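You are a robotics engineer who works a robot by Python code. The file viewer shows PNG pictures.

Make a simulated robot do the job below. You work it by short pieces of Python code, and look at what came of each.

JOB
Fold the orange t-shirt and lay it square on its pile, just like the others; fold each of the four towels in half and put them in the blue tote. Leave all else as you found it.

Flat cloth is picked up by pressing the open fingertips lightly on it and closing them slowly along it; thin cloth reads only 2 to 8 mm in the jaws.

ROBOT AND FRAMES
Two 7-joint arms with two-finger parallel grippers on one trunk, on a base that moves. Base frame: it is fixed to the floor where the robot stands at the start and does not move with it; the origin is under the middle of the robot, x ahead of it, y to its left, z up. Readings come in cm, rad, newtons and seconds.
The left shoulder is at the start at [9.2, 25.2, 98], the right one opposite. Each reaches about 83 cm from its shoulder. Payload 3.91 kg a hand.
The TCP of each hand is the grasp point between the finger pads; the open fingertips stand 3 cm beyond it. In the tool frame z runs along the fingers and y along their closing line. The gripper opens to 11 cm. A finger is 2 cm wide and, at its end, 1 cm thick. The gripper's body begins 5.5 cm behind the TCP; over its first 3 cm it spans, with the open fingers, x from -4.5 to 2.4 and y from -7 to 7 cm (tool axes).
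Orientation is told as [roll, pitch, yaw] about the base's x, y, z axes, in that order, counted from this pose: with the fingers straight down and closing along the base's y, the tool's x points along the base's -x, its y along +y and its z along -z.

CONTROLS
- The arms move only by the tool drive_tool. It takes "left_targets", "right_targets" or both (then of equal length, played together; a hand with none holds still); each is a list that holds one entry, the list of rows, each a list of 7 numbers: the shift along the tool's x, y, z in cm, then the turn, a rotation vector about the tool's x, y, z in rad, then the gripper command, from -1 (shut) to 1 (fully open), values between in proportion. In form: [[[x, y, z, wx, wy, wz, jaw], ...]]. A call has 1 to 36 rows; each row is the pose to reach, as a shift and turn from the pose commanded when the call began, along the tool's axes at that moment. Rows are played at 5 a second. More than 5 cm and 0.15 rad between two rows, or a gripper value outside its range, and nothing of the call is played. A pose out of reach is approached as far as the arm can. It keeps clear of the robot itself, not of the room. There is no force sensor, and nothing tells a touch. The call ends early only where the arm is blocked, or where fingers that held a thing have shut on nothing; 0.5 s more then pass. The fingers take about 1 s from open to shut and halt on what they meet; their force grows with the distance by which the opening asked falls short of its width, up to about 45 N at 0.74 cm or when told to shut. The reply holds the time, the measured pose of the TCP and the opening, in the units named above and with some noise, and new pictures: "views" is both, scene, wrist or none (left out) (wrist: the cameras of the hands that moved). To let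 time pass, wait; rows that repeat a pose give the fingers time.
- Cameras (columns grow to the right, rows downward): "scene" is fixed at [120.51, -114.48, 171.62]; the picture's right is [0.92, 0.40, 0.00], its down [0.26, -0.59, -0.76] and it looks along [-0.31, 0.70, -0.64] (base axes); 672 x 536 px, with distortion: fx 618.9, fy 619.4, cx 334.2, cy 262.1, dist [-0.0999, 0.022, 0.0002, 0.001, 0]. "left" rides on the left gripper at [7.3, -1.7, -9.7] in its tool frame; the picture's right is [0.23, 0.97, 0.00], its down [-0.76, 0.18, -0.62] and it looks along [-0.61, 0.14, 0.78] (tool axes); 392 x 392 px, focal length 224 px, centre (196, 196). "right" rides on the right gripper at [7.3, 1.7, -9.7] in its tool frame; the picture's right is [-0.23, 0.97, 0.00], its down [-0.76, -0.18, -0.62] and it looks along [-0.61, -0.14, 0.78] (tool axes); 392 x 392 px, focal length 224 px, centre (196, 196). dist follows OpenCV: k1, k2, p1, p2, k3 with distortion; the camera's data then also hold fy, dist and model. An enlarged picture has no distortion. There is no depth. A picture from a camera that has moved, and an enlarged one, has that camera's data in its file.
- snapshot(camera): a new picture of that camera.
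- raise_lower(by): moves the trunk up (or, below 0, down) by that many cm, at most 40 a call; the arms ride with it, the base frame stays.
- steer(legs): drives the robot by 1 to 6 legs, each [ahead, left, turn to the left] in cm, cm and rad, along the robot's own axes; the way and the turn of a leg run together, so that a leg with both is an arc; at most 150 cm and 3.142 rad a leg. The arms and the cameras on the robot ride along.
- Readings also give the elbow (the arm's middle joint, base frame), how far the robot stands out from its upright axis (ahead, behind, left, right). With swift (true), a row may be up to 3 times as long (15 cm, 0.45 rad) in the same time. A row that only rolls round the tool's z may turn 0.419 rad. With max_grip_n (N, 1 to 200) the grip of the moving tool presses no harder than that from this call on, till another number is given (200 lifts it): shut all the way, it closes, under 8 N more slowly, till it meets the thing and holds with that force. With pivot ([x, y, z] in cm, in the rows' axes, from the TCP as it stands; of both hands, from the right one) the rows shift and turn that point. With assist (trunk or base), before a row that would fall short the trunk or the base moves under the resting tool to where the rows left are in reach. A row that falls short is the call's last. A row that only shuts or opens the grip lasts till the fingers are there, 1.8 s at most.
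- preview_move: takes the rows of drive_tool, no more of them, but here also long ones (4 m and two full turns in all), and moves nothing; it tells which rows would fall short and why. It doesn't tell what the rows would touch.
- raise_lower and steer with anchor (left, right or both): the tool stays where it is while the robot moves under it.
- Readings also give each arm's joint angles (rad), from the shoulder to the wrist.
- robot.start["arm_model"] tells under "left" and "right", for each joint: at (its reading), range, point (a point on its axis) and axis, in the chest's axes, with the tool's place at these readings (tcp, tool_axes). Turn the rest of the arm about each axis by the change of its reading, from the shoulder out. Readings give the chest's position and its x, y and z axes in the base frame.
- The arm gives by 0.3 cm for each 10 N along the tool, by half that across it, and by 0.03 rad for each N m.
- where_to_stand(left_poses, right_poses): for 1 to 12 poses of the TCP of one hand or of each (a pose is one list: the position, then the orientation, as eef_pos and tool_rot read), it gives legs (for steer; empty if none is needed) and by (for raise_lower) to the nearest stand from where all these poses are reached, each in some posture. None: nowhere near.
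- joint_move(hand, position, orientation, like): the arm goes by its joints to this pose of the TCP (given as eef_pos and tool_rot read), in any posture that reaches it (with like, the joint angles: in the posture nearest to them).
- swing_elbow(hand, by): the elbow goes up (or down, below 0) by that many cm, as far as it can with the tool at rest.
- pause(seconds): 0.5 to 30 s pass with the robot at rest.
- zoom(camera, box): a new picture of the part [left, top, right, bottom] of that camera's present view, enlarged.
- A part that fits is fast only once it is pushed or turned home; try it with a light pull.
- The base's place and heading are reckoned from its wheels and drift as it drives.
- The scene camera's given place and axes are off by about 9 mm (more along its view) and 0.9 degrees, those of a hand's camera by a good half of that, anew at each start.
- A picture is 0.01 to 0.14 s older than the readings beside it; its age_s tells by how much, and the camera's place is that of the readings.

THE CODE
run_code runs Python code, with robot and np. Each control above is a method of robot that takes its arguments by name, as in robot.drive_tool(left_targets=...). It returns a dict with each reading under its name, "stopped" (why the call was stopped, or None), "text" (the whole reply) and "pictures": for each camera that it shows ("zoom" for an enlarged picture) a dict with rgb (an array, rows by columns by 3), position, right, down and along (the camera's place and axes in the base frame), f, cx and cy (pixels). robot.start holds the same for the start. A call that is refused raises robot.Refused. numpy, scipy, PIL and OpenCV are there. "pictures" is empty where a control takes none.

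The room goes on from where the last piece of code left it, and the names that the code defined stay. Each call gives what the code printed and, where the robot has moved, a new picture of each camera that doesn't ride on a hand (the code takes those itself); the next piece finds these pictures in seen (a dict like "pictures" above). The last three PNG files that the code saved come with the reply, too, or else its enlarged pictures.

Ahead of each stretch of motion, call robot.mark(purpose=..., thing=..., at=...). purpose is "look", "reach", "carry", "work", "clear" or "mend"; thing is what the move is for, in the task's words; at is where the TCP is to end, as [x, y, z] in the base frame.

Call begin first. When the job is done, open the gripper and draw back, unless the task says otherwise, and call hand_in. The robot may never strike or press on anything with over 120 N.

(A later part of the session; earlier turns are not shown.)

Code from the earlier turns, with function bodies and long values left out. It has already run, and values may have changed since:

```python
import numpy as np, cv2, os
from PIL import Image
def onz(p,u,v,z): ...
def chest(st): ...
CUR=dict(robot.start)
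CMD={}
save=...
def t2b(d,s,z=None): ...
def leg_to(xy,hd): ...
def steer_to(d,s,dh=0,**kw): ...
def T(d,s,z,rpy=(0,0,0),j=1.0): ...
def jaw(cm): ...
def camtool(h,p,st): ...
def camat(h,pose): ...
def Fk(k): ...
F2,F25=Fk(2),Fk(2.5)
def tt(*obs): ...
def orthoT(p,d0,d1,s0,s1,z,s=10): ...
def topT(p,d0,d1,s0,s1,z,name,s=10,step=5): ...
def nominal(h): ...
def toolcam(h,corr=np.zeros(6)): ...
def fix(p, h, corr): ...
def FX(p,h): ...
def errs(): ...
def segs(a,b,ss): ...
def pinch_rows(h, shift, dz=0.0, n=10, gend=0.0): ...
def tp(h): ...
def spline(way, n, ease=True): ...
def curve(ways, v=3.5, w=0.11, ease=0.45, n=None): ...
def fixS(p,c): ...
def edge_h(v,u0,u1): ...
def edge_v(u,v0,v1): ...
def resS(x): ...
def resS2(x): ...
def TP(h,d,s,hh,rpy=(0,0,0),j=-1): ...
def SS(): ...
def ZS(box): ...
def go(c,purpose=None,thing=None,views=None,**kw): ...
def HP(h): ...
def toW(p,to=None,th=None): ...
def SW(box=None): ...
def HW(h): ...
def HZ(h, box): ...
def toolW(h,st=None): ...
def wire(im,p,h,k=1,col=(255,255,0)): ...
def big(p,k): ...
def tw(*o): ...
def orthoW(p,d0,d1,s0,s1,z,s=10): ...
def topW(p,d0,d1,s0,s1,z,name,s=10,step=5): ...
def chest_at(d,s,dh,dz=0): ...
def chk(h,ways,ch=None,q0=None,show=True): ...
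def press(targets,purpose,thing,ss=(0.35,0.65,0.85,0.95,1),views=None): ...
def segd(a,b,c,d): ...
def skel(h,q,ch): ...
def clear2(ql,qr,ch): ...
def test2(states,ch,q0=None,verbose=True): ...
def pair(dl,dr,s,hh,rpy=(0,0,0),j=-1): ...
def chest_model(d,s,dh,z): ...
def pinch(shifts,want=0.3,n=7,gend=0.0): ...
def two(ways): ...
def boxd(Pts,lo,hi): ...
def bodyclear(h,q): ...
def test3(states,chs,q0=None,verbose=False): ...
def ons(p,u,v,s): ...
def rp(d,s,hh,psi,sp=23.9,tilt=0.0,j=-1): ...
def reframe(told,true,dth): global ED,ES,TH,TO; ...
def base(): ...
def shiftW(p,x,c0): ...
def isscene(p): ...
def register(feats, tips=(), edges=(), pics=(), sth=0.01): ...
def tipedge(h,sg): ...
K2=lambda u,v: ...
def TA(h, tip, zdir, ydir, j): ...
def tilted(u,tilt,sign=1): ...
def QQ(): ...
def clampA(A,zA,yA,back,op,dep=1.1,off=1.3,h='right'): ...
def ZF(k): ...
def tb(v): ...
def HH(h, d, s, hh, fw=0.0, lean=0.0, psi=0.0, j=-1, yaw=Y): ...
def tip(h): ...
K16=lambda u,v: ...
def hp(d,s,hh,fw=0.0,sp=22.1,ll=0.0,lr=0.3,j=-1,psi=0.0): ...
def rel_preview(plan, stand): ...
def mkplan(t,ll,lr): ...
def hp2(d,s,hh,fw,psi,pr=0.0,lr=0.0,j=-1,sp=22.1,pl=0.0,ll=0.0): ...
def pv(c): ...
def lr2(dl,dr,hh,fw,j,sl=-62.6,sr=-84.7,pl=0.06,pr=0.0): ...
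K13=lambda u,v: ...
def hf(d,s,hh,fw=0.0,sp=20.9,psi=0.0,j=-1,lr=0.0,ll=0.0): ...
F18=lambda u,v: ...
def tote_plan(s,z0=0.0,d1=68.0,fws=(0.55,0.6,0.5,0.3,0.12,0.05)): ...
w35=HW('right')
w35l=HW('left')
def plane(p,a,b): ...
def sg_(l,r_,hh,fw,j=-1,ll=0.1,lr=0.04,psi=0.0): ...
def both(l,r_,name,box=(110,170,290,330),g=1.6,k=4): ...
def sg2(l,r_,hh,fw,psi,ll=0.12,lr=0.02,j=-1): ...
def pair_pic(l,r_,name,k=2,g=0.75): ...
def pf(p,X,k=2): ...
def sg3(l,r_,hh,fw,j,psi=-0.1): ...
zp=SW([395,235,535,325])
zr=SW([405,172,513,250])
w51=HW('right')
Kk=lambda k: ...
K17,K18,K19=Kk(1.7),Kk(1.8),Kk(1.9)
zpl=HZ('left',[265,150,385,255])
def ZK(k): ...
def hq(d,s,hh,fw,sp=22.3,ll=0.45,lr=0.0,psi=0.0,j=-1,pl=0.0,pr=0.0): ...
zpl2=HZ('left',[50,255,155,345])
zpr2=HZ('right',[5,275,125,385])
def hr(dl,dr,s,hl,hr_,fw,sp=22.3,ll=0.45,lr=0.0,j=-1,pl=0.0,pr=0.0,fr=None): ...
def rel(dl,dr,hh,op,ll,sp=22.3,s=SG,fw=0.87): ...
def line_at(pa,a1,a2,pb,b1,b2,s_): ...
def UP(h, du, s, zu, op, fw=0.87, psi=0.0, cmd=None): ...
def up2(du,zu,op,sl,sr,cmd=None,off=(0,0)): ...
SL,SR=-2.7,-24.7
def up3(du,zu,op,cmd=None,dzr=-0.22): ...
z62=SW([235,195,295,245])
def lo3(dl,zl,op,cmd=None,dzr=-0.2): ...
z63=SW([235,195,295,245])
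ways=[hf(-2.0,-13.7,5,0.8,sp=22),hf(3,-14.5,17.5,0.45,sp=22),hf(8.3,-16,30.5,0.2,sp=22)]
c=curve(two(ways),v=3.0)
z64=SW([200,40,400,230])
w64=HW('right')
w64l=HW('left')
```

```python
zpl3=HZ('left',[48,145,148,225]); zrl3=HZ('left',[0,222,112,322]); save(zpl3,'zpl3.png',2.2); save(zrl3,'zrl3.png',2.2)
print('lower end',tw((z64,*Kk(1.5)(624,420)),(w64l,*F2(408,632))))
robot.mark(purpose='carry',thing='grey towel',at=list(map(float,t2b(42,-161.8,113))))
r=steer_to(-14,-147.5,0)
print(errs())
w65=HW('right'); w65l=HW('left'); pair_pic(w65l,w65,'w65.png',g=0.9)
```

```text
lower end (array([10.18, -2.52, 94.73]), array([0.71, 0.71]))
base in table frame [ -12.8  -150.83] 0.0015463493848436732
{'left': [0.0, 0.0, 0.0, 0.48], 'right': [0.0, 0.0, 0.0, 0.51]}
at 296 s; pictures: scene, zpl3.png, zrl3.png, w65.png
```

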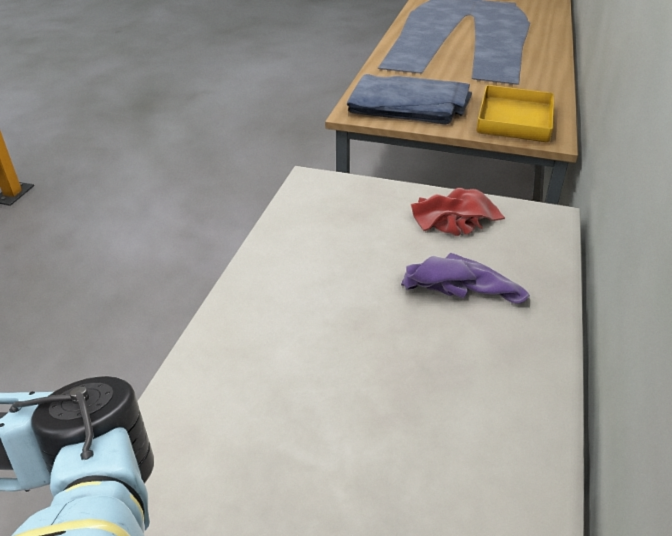

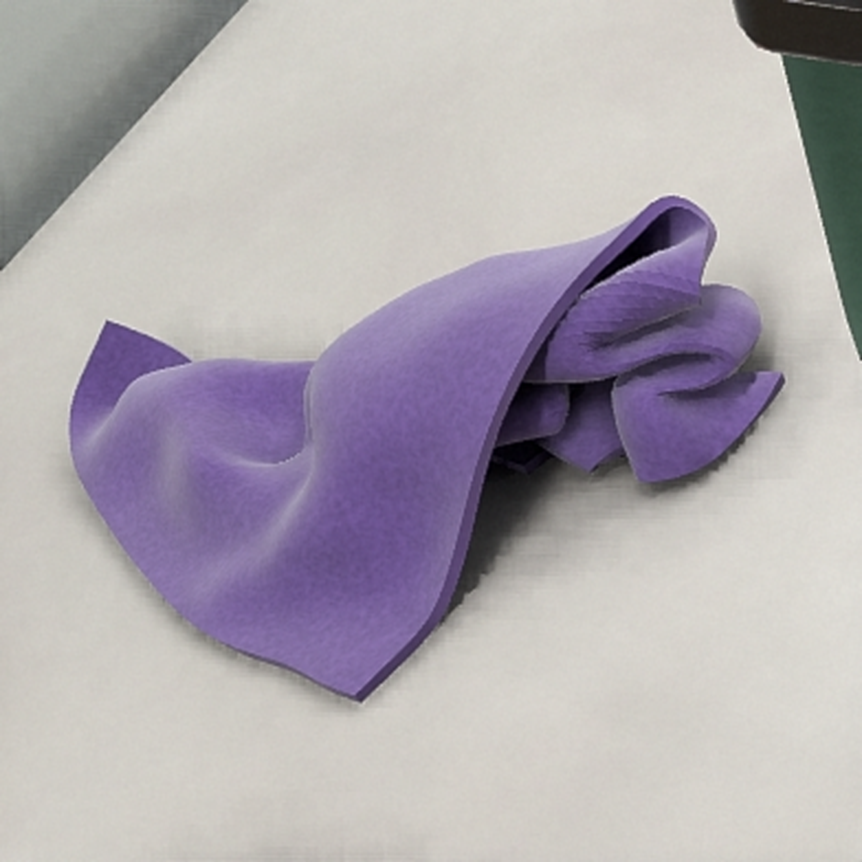

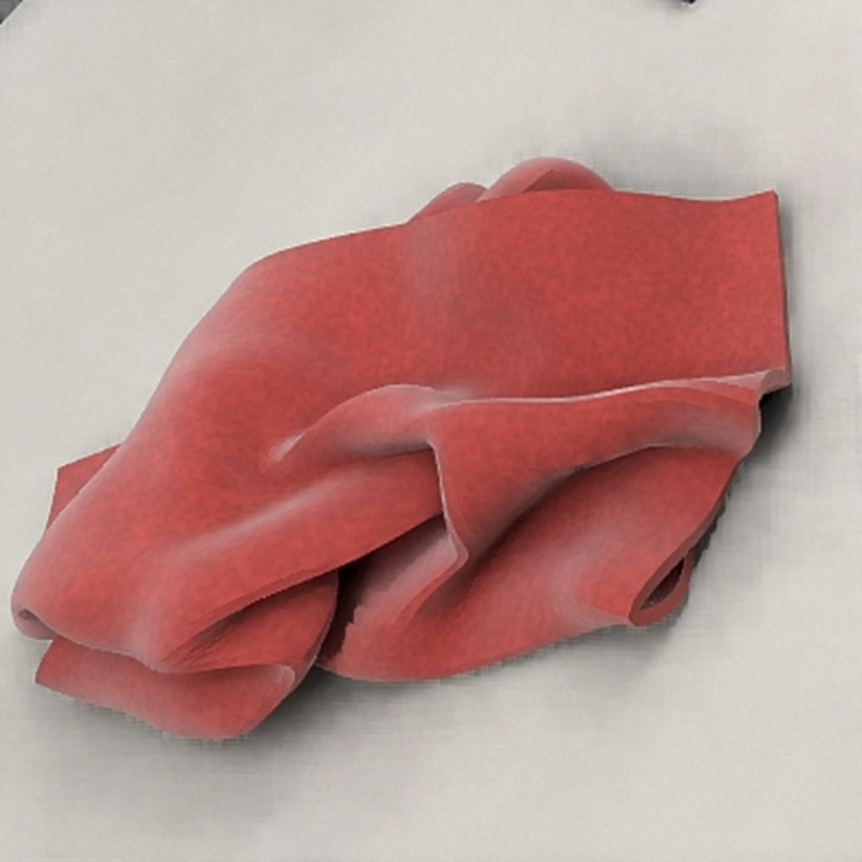

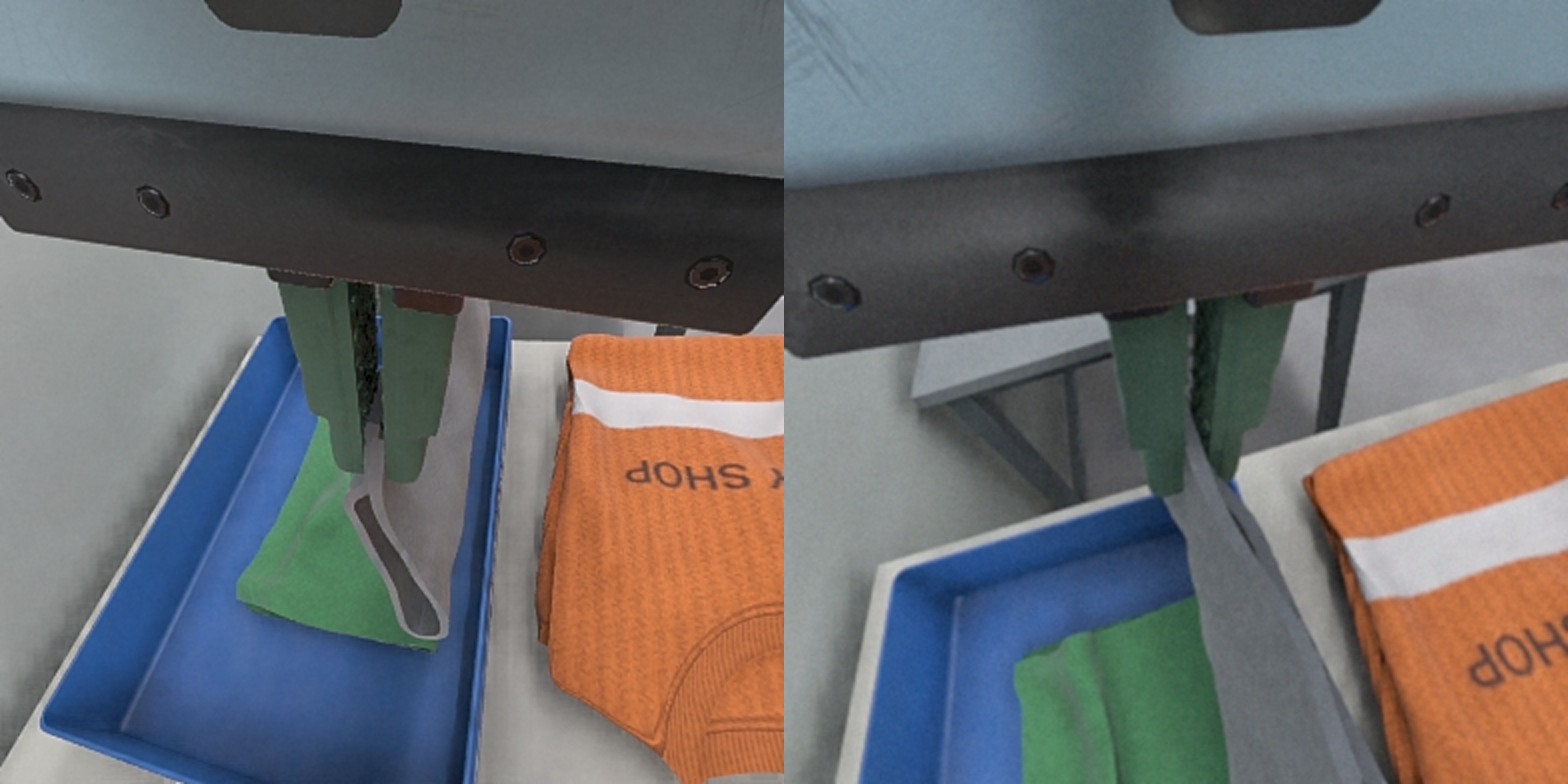

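```python
TOTE={'fFL':(onz(w35l,*F2(150,706),80.5),'l'),'rFL':(onz(w35l,*F2(76,690),89),'l'),'rNR':(onz(w35l,*F2(518,305),89),'l'),'fFR':(onz(w35,*F2(181,562),80.6),'r'),'rFR':(onz(w35,*F2(124,536),89),'r')}
def tote_reg(pl,pr_,px):
    P=[];Q=[]
    for k,uv in px.items():
        X,cam=TOTE[k]; P.append(onz(pl if cam=='l' else pr_,*F2(*uv),X[2])[:2]); Q.append(X[:2])
    P=np.array(P);Q=np.array(Q); cp,cq=P.mean(0),Q.mean(0); a,b=P-cp,Q-cq
    th=np.arctan2((a[:,0]*b[:,1]-a[:,1]*b[:,0]).sum(),(a*b).sum())
    R_=np.array([[np.cos(th),-np.sin(th)],[np.sin(th),np.cos(th)]]); print('shift',cq-cp,'rot %.3f'%th,'res',np.round(a@R_.T-b,2).tolist())
    reframe(tuple(cp),tuple(cq),-th)
    for p in(pl,pr_): p.update(shiftW(p,np.r_[cq-cp,th],np.r_[cp,0]))
tote_reg(w65l,w65,{'fFL':(123,731),'rFL':(41,722),'rNR':(511,318),'fFR':(173,598),'rFR':(109,573)})
print(base(),tip('left'),tip('right'))
print('green',onz(w65l,*F2(238,598),81.5),onz(w65l,*F2(437,652),81.2),onz(w65,*F2(1017-784,665),82.3))
za=HZ('left',[105,265,235,345]); save(za,'za.png',2.6)
```

```text
shift [-2.12  0.25] rot -0.005 res [[0.07, 0.12], [0.0, 0.26], [-0.17, -0.11], [-0.1, 0.05], [0.2, -0.31]]
[ -14.89 -150.22   -0.  ] [  41.12 -142.12  110.61] [  41.21 -164.2   110.92]
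green [  61.5  -142.17   81.5 ] [  42.52 -141.39   81.2 ] [  60.92 -165.95   82.3 ]
at 296 s; pictures: za.png
```

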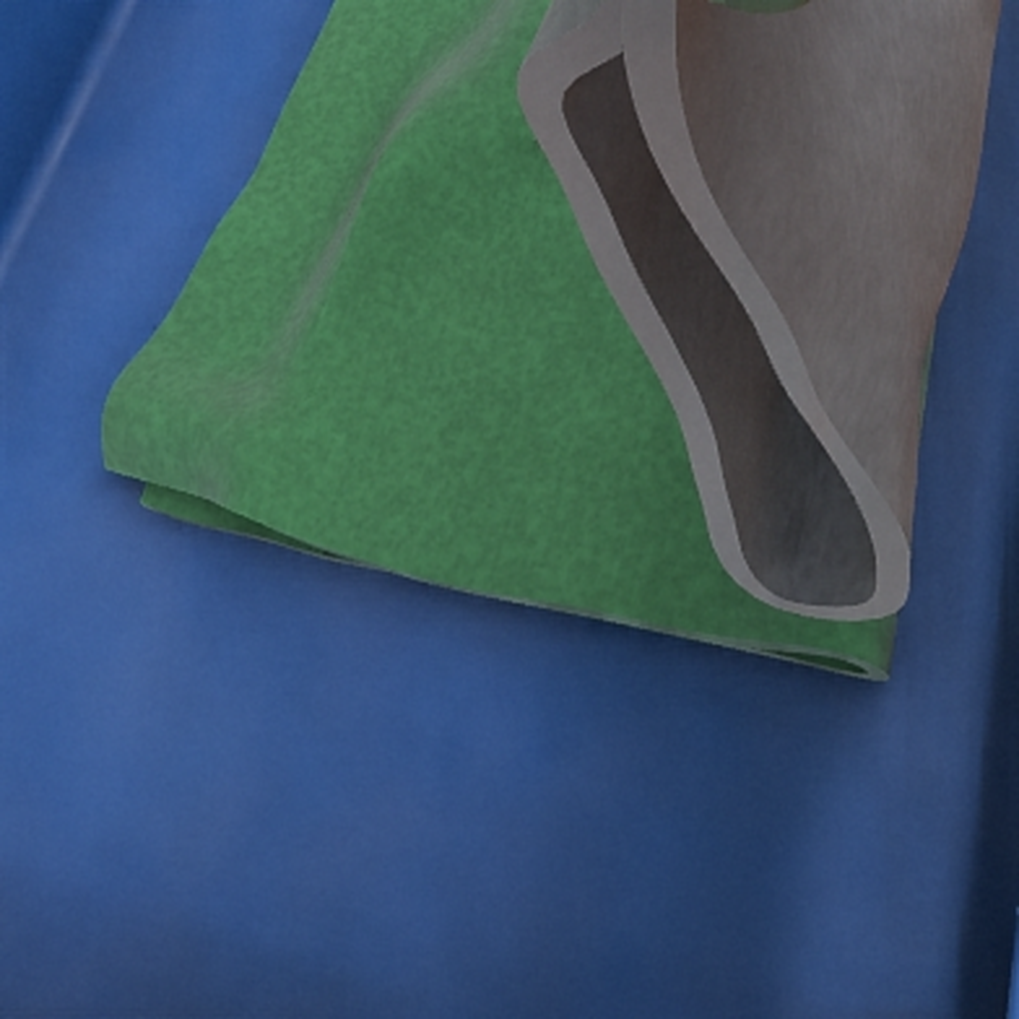

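```python
S0=-154.3
ways=[hf(53,-153.8,27.5,0.4,sp=22),hf(61,S0,21.0,0.54,sp=22)]
c=curve(two(ways),v=2.6)
r=go(c,'carry','grey towel')
w66=HW('right'); w66l=HW('left'); pair_pic(w66l,w66,'w66.png',g=0.9)
```

```text
{'left': [-0.0, 0.0, -0.0, 0.48], 'right': [0.05, -0.0, -0.04, 0.51]}
at 298 s; pictures: scene, w66.png
```

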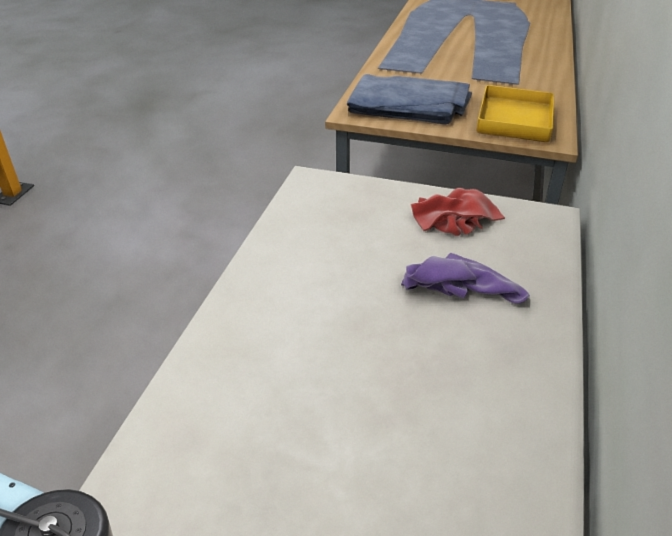

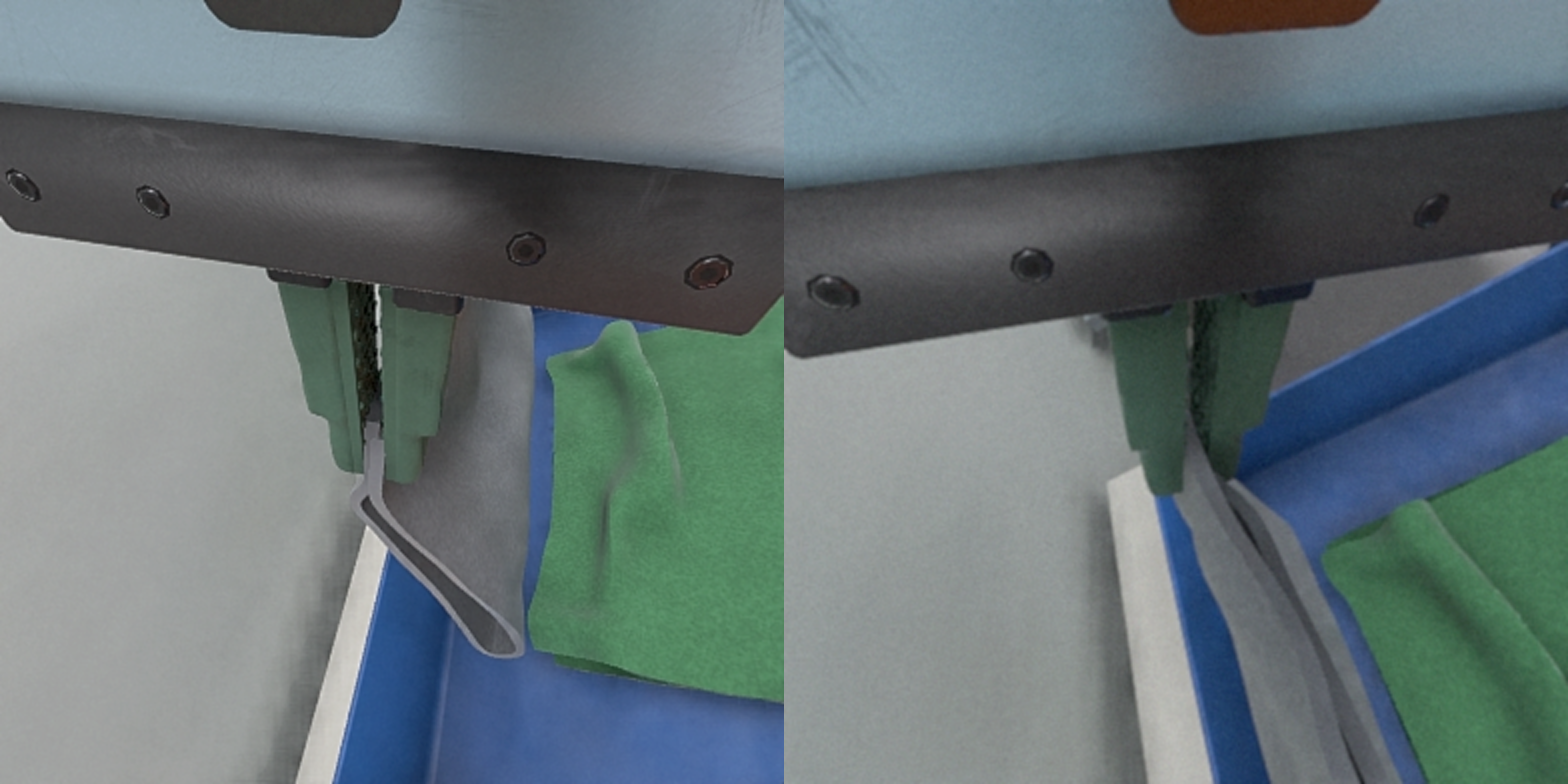

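```python
for z in(83.5,84.5,85.5): print(z,onz(w66l,*F2(507,656),z),onz(w66l,*F2(524,650),z),onz(w66,*F2(1288-784,523),z))
print('green edge',onz(w66l,*F2(531,640),81.8),onz(w66,*F2(1323-784,555),82.2))
```

```text
83.5 [  62.61 -141.28   83.5 ] [  61.68 -141.69   83.5 ] [  62.34 -168.23   83.5 ]
84.5 [  62.25 -141.09   84.5 ] [  61.35 -141.48   84.5 ] [  62.13 -167.9    84.5 ]
85.5 [  61.89 -140.9    85.5 ] [  61.03 -141.27   85.5 ] [  61.93 -167.57   85.5 ]
green edge [  61.84 -142.61   81.8 ] [  61.27 -165.92   82.2 ]
at 298 s; pictures: none, as the robot has not moved
```

```python
ways=[hf(59.8,S0,18.3,0.5,sp=22),hf(56,S0,15.9,0.42,sp=22),hf(50.8,S0,11.5,0.32,sp=22),hf(47,S0,6.8,0.24,sp=22),hf(45.6,S0,3.7,0.2,sp=22)]
c=curve(two(ways),v=2.2,w=0.08); print(len(c['left']))
r=go(c,'carry','grey towel')
w67=HW('right'); w67l=HW('left'); pair_pic(w67l,w67,'w67.png',g=0.85)
```

```text
11
{'left': [0.0, 0.01, 0.02, 0.48], 'right': [-0.03, -0.06, -0.03, 0.51]}
at 303 s; pictures: scene, w67.png
```

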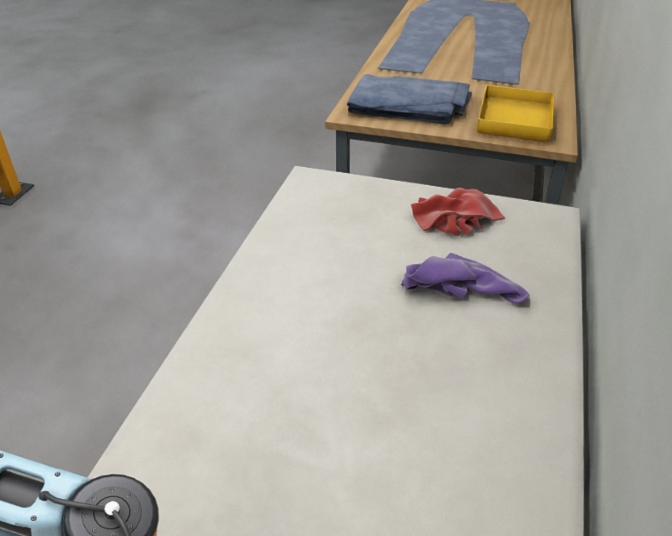

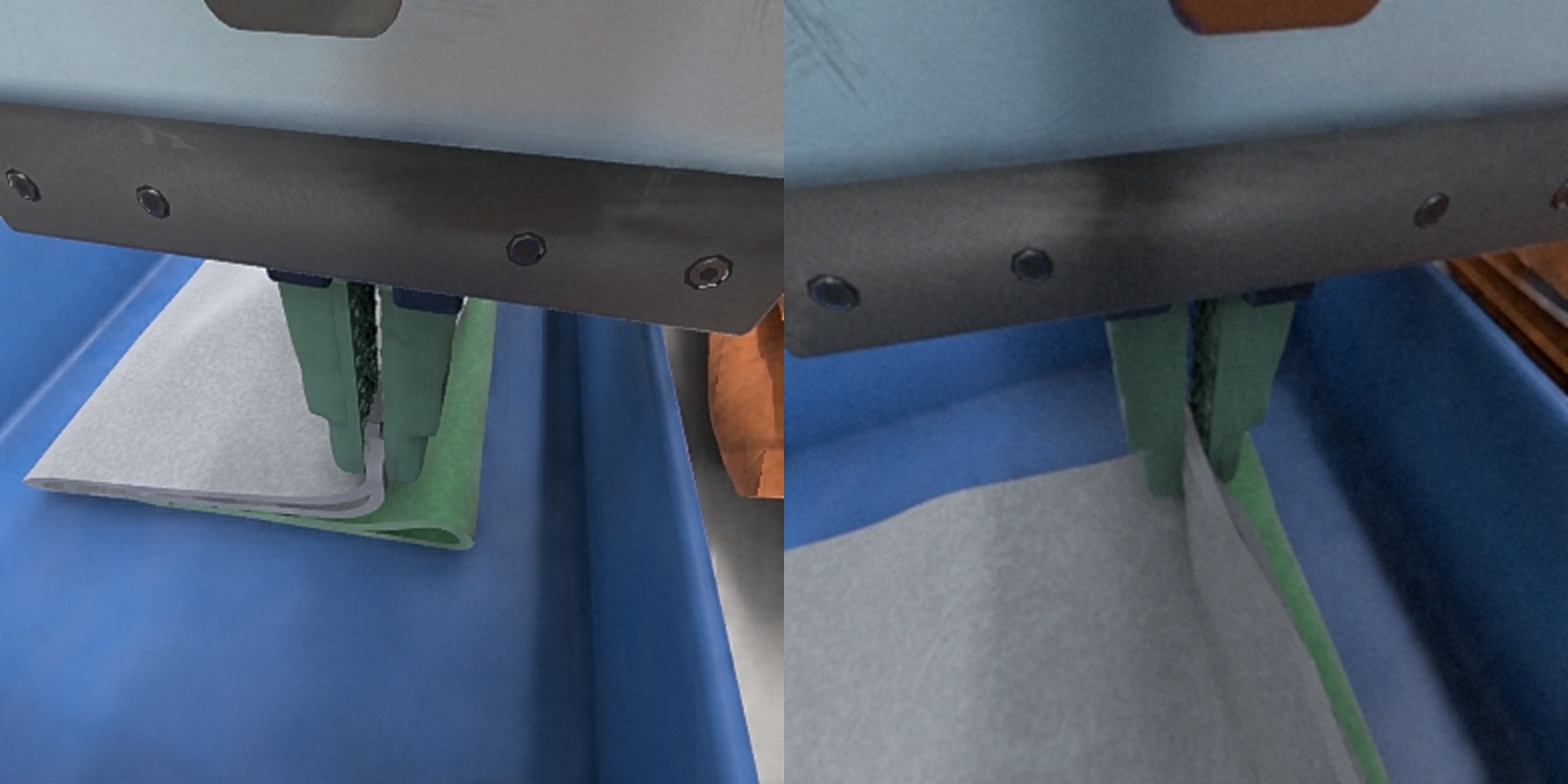

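```python
w0=(CMD['left'],CMD['right'])
w1=hf(44.8,S0,3.2,0.2,sp=22); w2=hf(44.6,S0,3.3,0.18,sp=22,j=jaw(1.6)); w3=hf(44.0,S0,3.8,0.15,sp=22,j=jaw(1.8)); w4=hf(43.7,S0,5.6,0.12,sp=22,j=jaw(1.8))
c={h:[w1[i],w2[i],w3[i],w4[i]] for i,h in enumerate(('left','right'))}
old=dict(CMD); CMD['left'],CMD['right']=w4
c2=curve(two([hf(44.3,S0,13,0.15,sp=22.5,j=jaw(2.4)),hf(43,-152.5,23,0.22,sp=24,j=jaw(3.6))]),v=3.6,ease=0.3); CMD.update(old)
c={h:c[h]+c2[h] for h in c}
r=go(c,'clear','grey towel')
w68=HW('right'); w68l=HW('left'); pair_pic(w68l,w68,'w68.png',g=0.85)
za=HZ('left',[100,255,260,335]); save(za,'za.png',2.6)
```

```text
{'left': [-0.07, -0.03, 0.0, 3.57], 'right': [-0.06, 0.01, -0.01, 3.6]}
at 305 s; pictures: scene, w68.png, za.png
```

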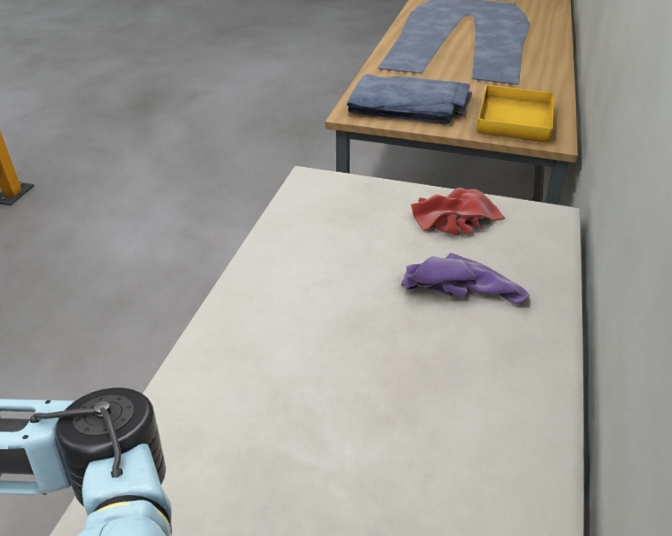

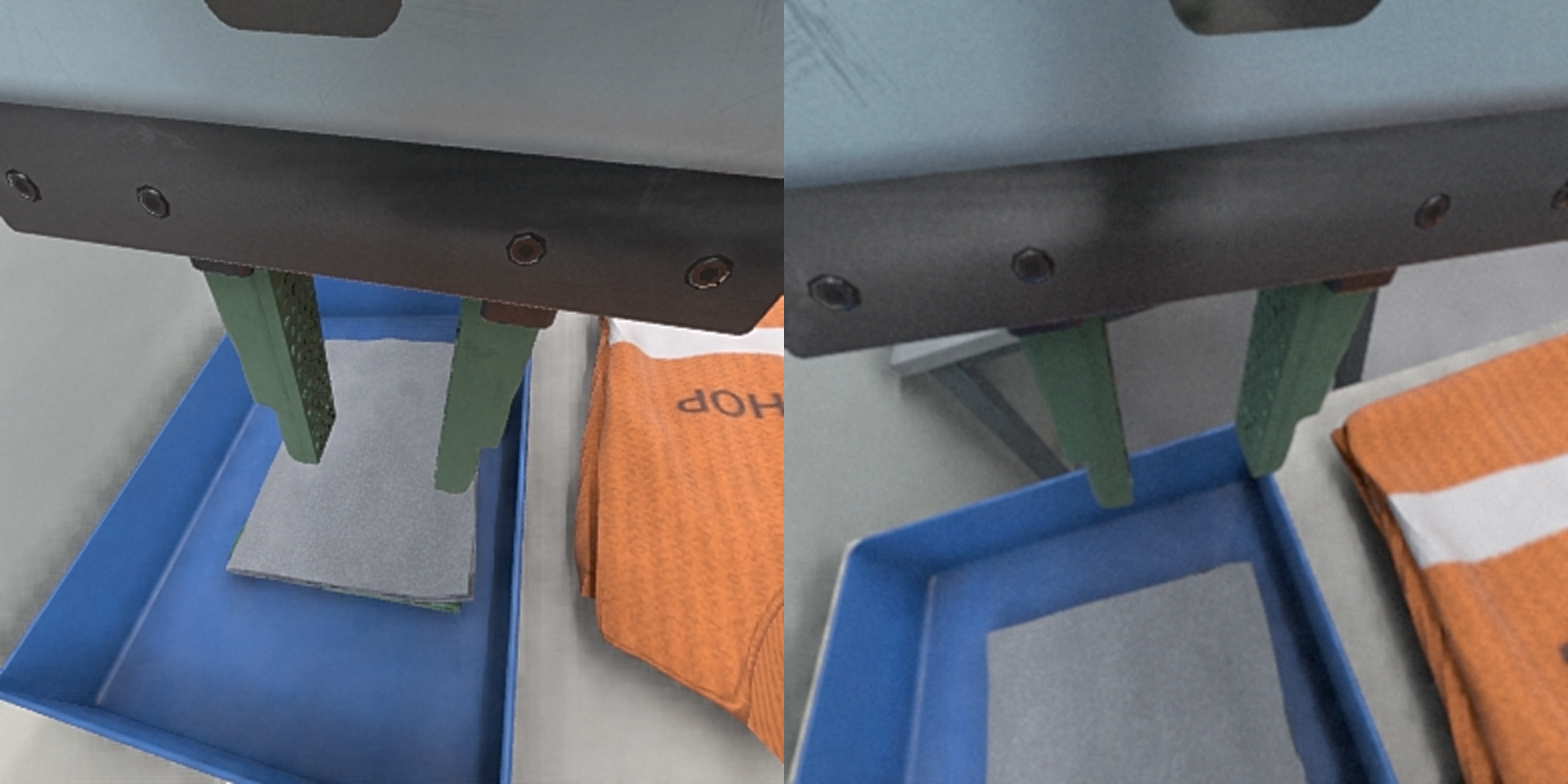

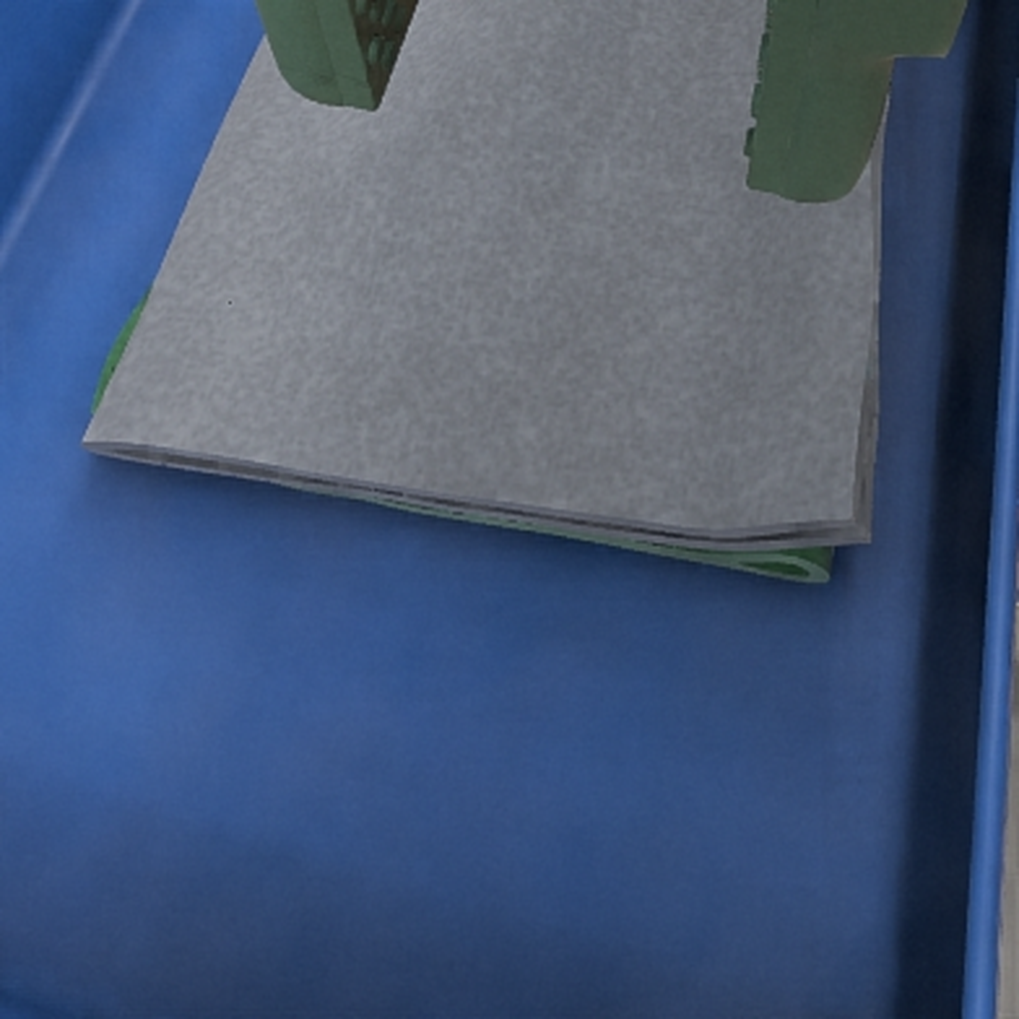

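```python
Z22,Z26=ZK(2.2),ZK(2.6)
P1=tw((zp,*K19(499,264)),(zpl,*Z26(90,480)),(zpl2,*Z22(334,672)),(zpr2,*Z22(526,741)),(zpl3,*Z22(357,694))); print('P1',P1)
P2=tw((zp,*K19(1214,634)),(zpl,*Z26(449,207)),(zpl2,*Z22(160,311)),(zpr2,*Z22(105,432)),(zpl3,*Z22(107,321))); print('P2',P2)
def curve3(pa,ptsa,pb,ptsb):
    # match each point of picture a with the polyline of picture b
    out=[]; B_=np.array(ptsb,float); tt=np.linspace(0,len(B_)-1,200); Bi=np.c_[np.interp(tt,np.arange(len(B_)),B_[:,0]),np.interp(tt,np.arange(len(B_)),B_[:,1])]
    for uv in ptsa:
        rs=[tw((pa,*uv),(pb,*b)) for b in Bi]; k=int(np.argmin([r_[1].max()+(5 if not 79.5<r_[0][2]<88 else 0) for r_ in rs])); out.append(np.r_[rs[k][0],rs[k][1].max()])
    return np.array(out)
print('short edge'); print(curve3(zpl3,[Z22(*u) for u in[(92,355),(76,395),(70,430),(85,485),(150,570),(215,637),(290,665)]],zp,[K19(*u) for u in[(1214,634),(1160,580),(1090,537),(1010,495),(900,427),(780,362),(620,305),(499,264)]]))
print('long edge P2'); print(curve3(zpr2,[Z22(*u) for u in[(130,422),(160,415),(200,415),(225,425)]],zp,[K19(*u) for u in[(1214,634),(1190,665),(1150,692),(1110,703),(1050,690),(1000,662),(960,635)]]))
print('long edge P1'); print(curve3(zpl3,[Z22(*u) for u in[(390,660),(425,618),(450,565),(470,490)]],zpl,[Z26(*u) for u in[(90,480),(160,508),(230,524),(330,512),(420,500),(520,500),(620,512)]]))
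C1=tw((zr,*K18(205,697)),(zrl3,*Z22(775,190)),(w51,*F2(229,433))); C2=tw((zr,*K18(1114,558)),(zrl3,*Z22(58,468))); print('C1',C1,'C2',C2)
```

```text
P1 (array([ 47.7 , -23.66,  80.06]), array([0.2 , 0.11, 0.38, 0.36, 0.16]))
P2 (array([ 65.87, -37.29,  82.53]), array([0.91, 0.33, 0.65, 0.47, 0.3 ]))
short edge
[[ 63.78 -34.5   83.21   0.01]
 [ 64.88 -33.66  82.     0.  ]
 [ 65.22 -32.75  81.11   0.  ]
 [ 63.62 -30.81  80.43   0.  ]
 [ 58.38 -27.43  80.3    0.  ]
 [ 54.23 -25.13  80.07   0.01]
 [ 50.59 -24.24  80.18   0.  ]]
long edge P2
[[ 65.5  -37.86  82.31   0.  ]
 [ 64.8  -37.96  81.69   0.01]
 [ 63.41 -37.65  81.15   0.  ]
 [ 62.33 -37.02  80.94   0.  ]]
long edge P1
[[ 47.03 -24.69  80.23   0.  ]
 [ 46.5  -26.23  80.42   0.  ]
 [ 46.27 -28.    80.9    0.01]
 [ 45.65 -29.86  82.43   0.01]]
C1 (array([ 40.09, -16.68,  80.72]), array([0.12, 0.32, 0.41])) C2 (array([59.29, -5.07, 80.21]), array([0.07, 0.07]))
at 305 s; pictures: none, as the robot has not moved
```

```python
robot.mark(purpose='reach',thing='purple towel',at=list(map(float,t2b(42,-46,106))))
r=steer_to(-16,-33,0)
sc=SW(); im=big(sc,2); wire(im,sc,'left',2); wire(im,sc,'right',2); Image.fromarray(im).save('sc.png')
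w69=HW('right'); w69l=HW('left'); pair_pic(w69l,w69,'w69.png',g=1)
```

```text
base in table frame [-15.61 -33.41] -0.006176197210526063
at 315 s; pictures: scene, sc.png, w69.png
```

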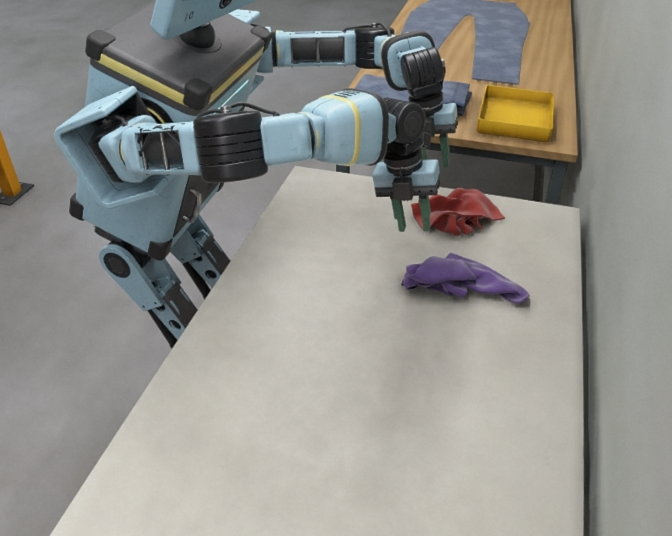

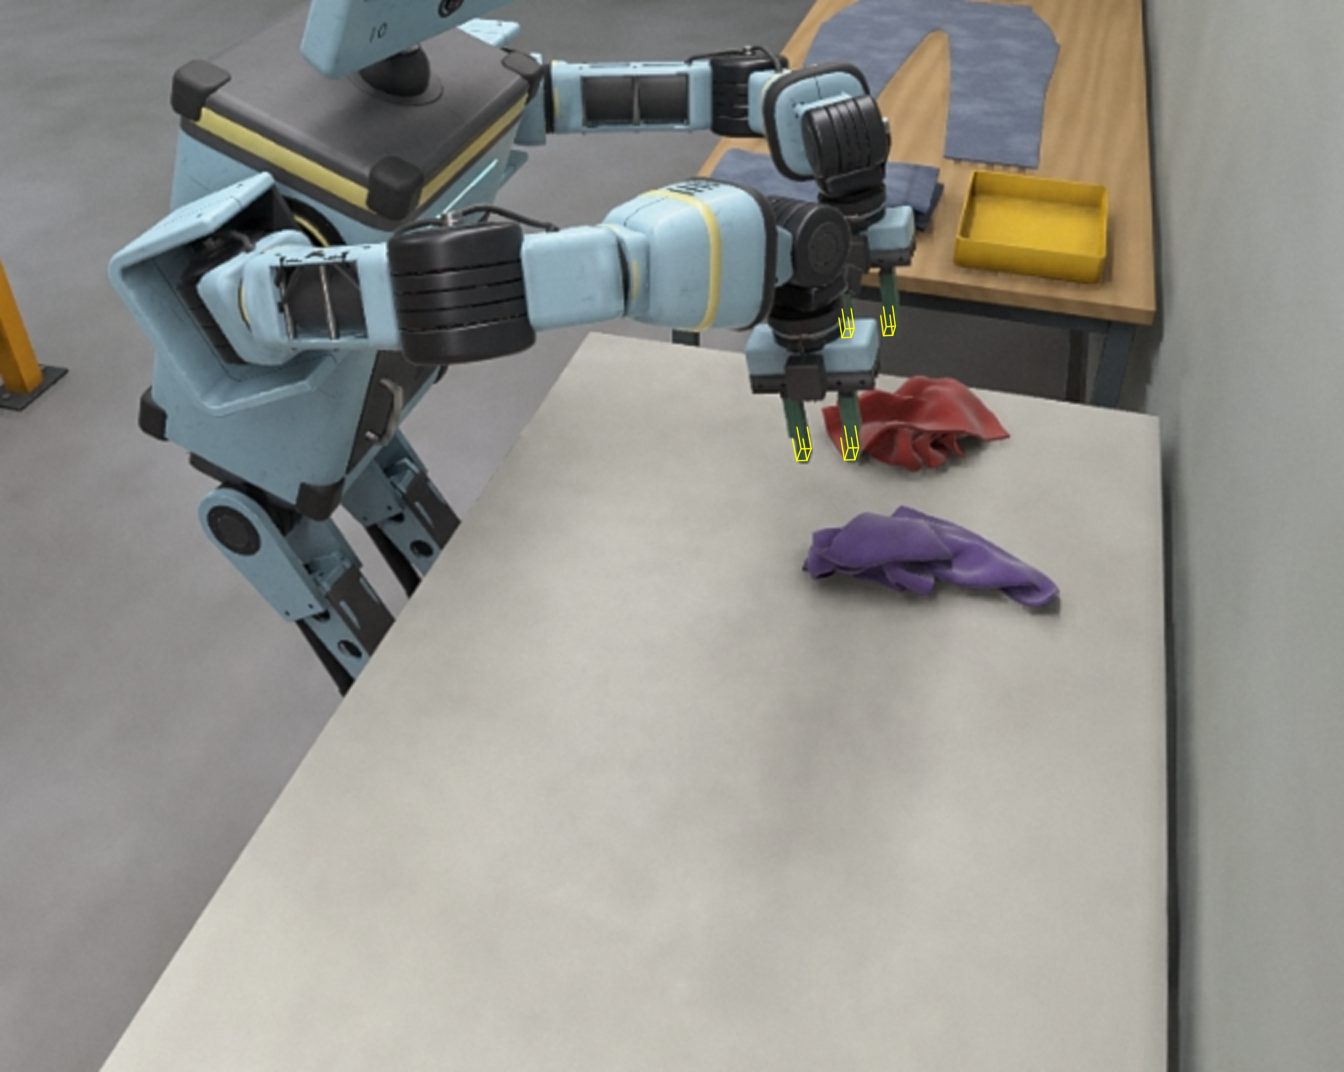

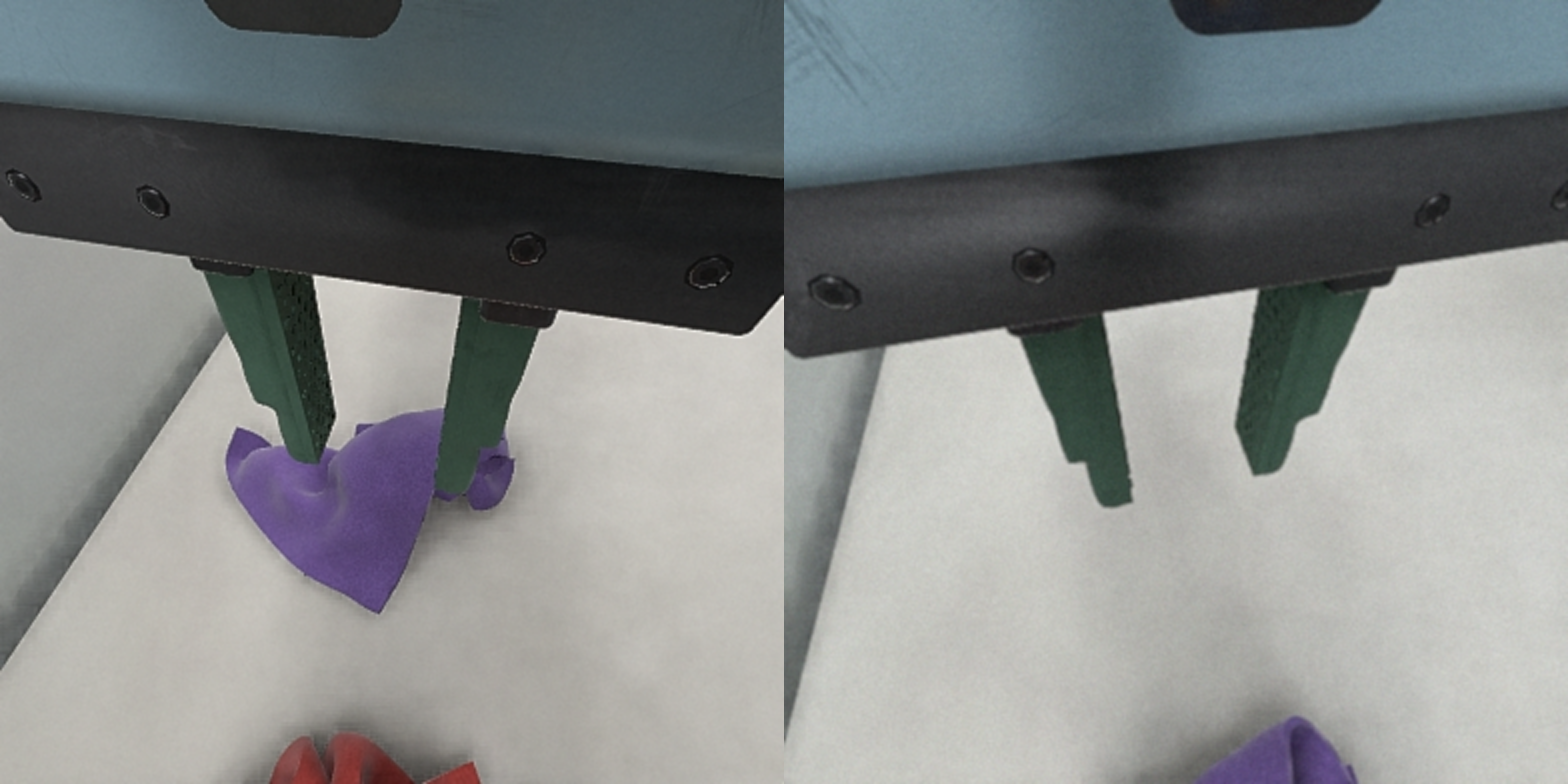

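```python
fs=[[(zp,*K19(499,264)),(w69l,*F2(380,612))],[(zp,*K19(1214,634)),(w69l,*F2(237,428))],[(zr,*K18(205,697)),(w69l,*F2(473,762))],[(zp,*K19(57,548)),(w69l,*F2(514,459))]]
x=register(fs,pics=[w69,w69l],sth=0.015)
for f in fs: print(tw(*f))
print(base())
print('long edge'); print(curve3(zpl3,[Z22(*u) for u in[(490,440),(520,370),(570,295),(620,240),(660,203)]],zpl,[Z26(*u) for u in[(420,500),(520,500),(620,512),(720,540),(820,575),(880,600),(900,635)]]))
print('U',tw((zpl3,*Z22(680,200)),(zpl,*Z26(900,640)),(zp,*K19(135,482))))
print('tube',tw((zpr2,*Z22(397,298)),(w69l,*F2(357,426)),(zp,*K19(650,600))))
print('dimple',tw((zpl3,*Z22(295,460)),(zpl,*Z26(350,372))))
topW(zpl3,30,72,-50,-15,84,'t1.png',18); topW(w69l,30,72,-50,-15,84,'t2.png',18)
```

```text
drift [-0.15  3.42] 0.007 max res 1.1
(array([ 47.67, -20.77,  78.09]), array([0.06, 0.06]))
(array([ 66.54, -34.62,  81.19]), array([0.09, 0.09]))
(array([ 39.63, -13.39,  78.18]), array([0.01, 0.01]))
(array([ 38.51, -35.68,  78.14]), array([0.03, 0.03]))
[-15.78 -30.39   0.  ]
long edge
[[ 44.42 -30.64  83.97   0.  ]
 [ 43.74 -32.61  85.09   0.  ]
 [ 42.65 -35.01  86.01   0.01]
 [ 41.84 -37.33  86.24   0.  ]
 [ 41.01 -38.88  86.44   0.  ]]
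U (array([ 41.25, -40.62,  85.19]), array([0.37, 0.14, 0.27]))
tube (array([ 53.58, -37.68,  81.51]), array([1.63, 1.59, 0.28]))
dimple (array([ 54.7 , -32.01,  81.21]), array([0.19, 0.19]))
at 315 s; pictures: t1.png, t2.png
```

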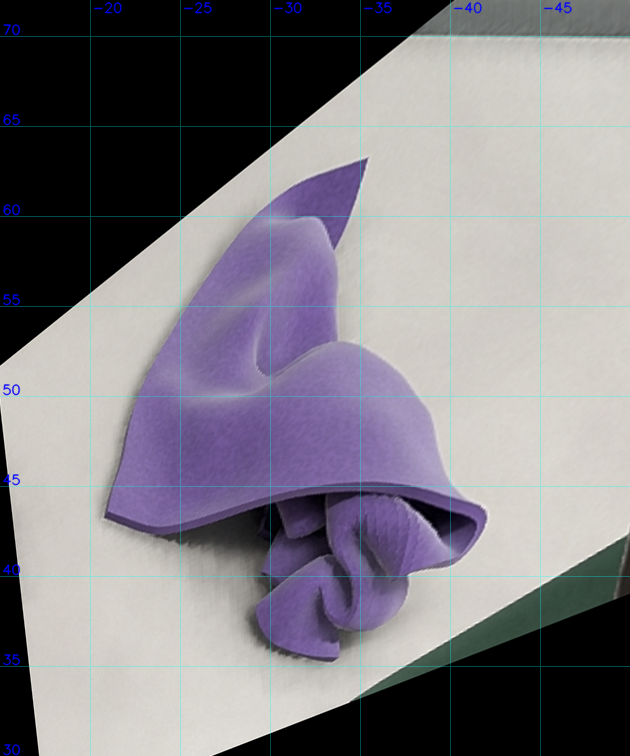

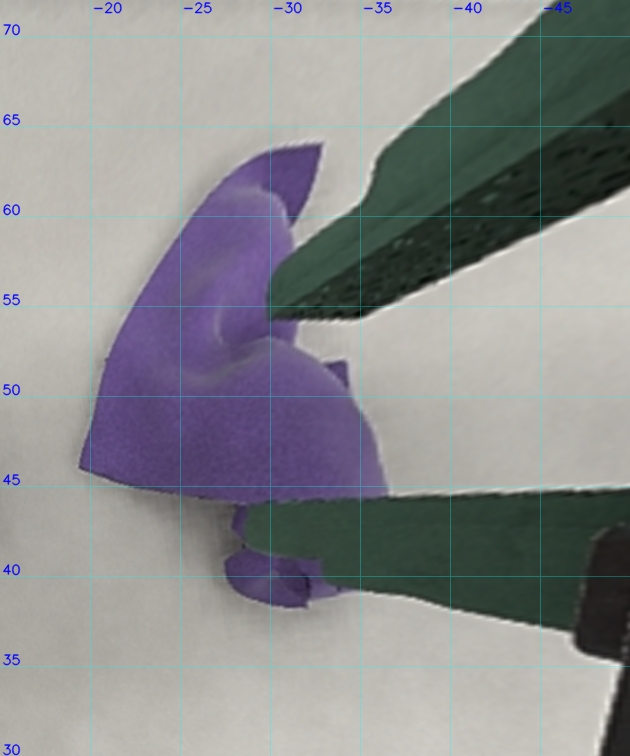

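```python
def reg_known(obs,pics,rot=True):
    P=np.array([onz(p,u,v,X[2])[:2] for p,u,v,X in obs]); Q=np.array([X[:2] for *_,X in obs]); cp,cq=P.mean(0),Q.mean(0); a,b=P-cp,Q-cq
    th=np.arctan2((a[:,0]*b[:,1]-a[:,1]*b[:,0]).sum(),(a*b).sum()) if rot else 0.0
    R_=np.array([[np.cos(th),-np.sin(th)],[np.sin(th),np.cos(th)]]); print('shift',cq-cp,'rot %.3f'%th,'res',np.round(a@R_.T-b,2).tolist())
    reframe(tuple(cp),tuple(cq),-th)
    for p in pics: p.update(shiftW(p,np.r_[cq-cp,th],np.r_[cp,0]))
p1=onz(zp,*K19(499,264),80.35); c1=onz(zr,*K18(205,697),80.5); p3=onz(zp,*K19(57,548),80.4); print(p1,c1,p3)
reg_known([(w69l,*F2(380,612),p1+[0,0,0.1]),(w69l,*F2(473,762),c1+[0,0,0.1]),(w69l,*F2(514,459),p3+[0,0,0.1])],[w69,w69l],rot=False)
print(base(), tw((zp,*K19(1214,634)),(w69l,*F2(237,428))))
print('far edge',onz(w69l,*F2(2,668),80.1),onz(w69l,*F2(222,335),80.1),onz(w69,*F2(2,740),80.3),onz(w69,*F2(100,352),80.3))
```

```text
[ 47.8  -23.73  80.35] [ 40.02 -16.58  80.5 ] [ 38.89 -38.25  80.4 ]
shift [ 0.6  -3.57] rot 0.000 res [[-0.17, -0.11], [0.02, -0.37], [0.15, 0.47]]
[-15.18 -33.96   0.  ] (array([ 66.01, -37.05,  82.96]), array([0.44, 0.44]))
far edge [ 77.71 -14.13  80.1 ] [ 77.87 -53.39  80.1 ] [ 78.31 -47.96  80.3 ] [ 78.37 -89.11  80.3 ]
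at 315 s; pictures: none, as the robot has not moved
```

```python
wl=[HH('left',34,-19,21,0.15,0,0,jaw(3.5),yaw=-1.1),HH('left',27,-17,17,0.1,0,0,jaw(3.5),yaw=-0.6)]
wr=[HH('right',50,-37,15,0.3,0,0,jaw(1.8)),HH('right',55,-32,5,0.3,0,0,jaw(0.9))]
c=curve({'left':wl,'right':wr},v=3.4,w=0.12,ease=0.25)
lastr=HH('right',55.2,-31.8,1.1,0.3,0,0,jaw(0.9)); lastl=HH('left',25.5,-17,15,0.08,0,0,jaw(3.5),yaw=-0.3)
ss=(0.45,0.75,0.92,1)
c['right']+=segs(c['right'][-1],lastr,ss); c['left']+=segs(c['left'][-1],lastl,ss)
print(test3([(c['left'][i],c['right'][i]) for i in(0,3,6,-1)],chest(CUR),QQ(),True)[:4])
r=go(c,'reach','purple towel')
w70=HW('right'); w70l=HW('left'); pair_pic(w70l,w70,'w70.png',g=0.9)
z70=SW([385,215,545,325]); save(z70,'z70.png',1.6,False)
```

```text
0 err 0.00 clear 7.4 body 18.6 [ 2.03  0.46 -1.47  1.6   1.45 -1.62 -0.35] [ 2.34  0.4  -1.97  1.5  -1.4   1.24 -0.54]
1 err 0.00 clear 7.0 body 15.4 [ 2.02  0.61 -1.49  1.84  1.5  -1.61  0.05] [ 2.19  0.14 -1.99  1.17 -1.45  1.16 -0.55]
2 err 0.00 clear 10.8 body 13.2 [ 1.98  0.72 -1.51  2.05  1.51 -1.6   0.52] [ 1.97 -0.13 -1.99  0.66 -1.45  1.12 -0.75]
3 err 2.80 clear 9.2 body 12.3 [ 1.91  0.78 -1.54  2.18  1.46 -1.57  1.1 ] [ 1.7  -0.38 -1.95  0.05 -1.45  1.04 -1.06]
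(np.float64(2.79905401203437), np.float64(6.963785885108534), np.float64(12.251022019996743), np.float64(-0.39509))
NOT MOVED: right hand would fall short: row 9, 10, 11, 12, 13 (row 9: the arm is stretched; short by 2.0 cm and 0.0 rad; the last pose is in reach with the trunk moved by -5.0 cm; with assist the robot looks for a place from which the rows are in reach)
Traceback (most recent call last):
  File "code161", line 9, in <module>
    r=go(c,'reach','purple towel')
  File "code27", line 7, in go
    print('NOT MOVED:',r['text']); raise RuntimeError('short')
                                   ^^^^^^^^^^^^^^^^^^^^^^^^^^^
RuntimeError: short
at 315 s; pictures: scene
```

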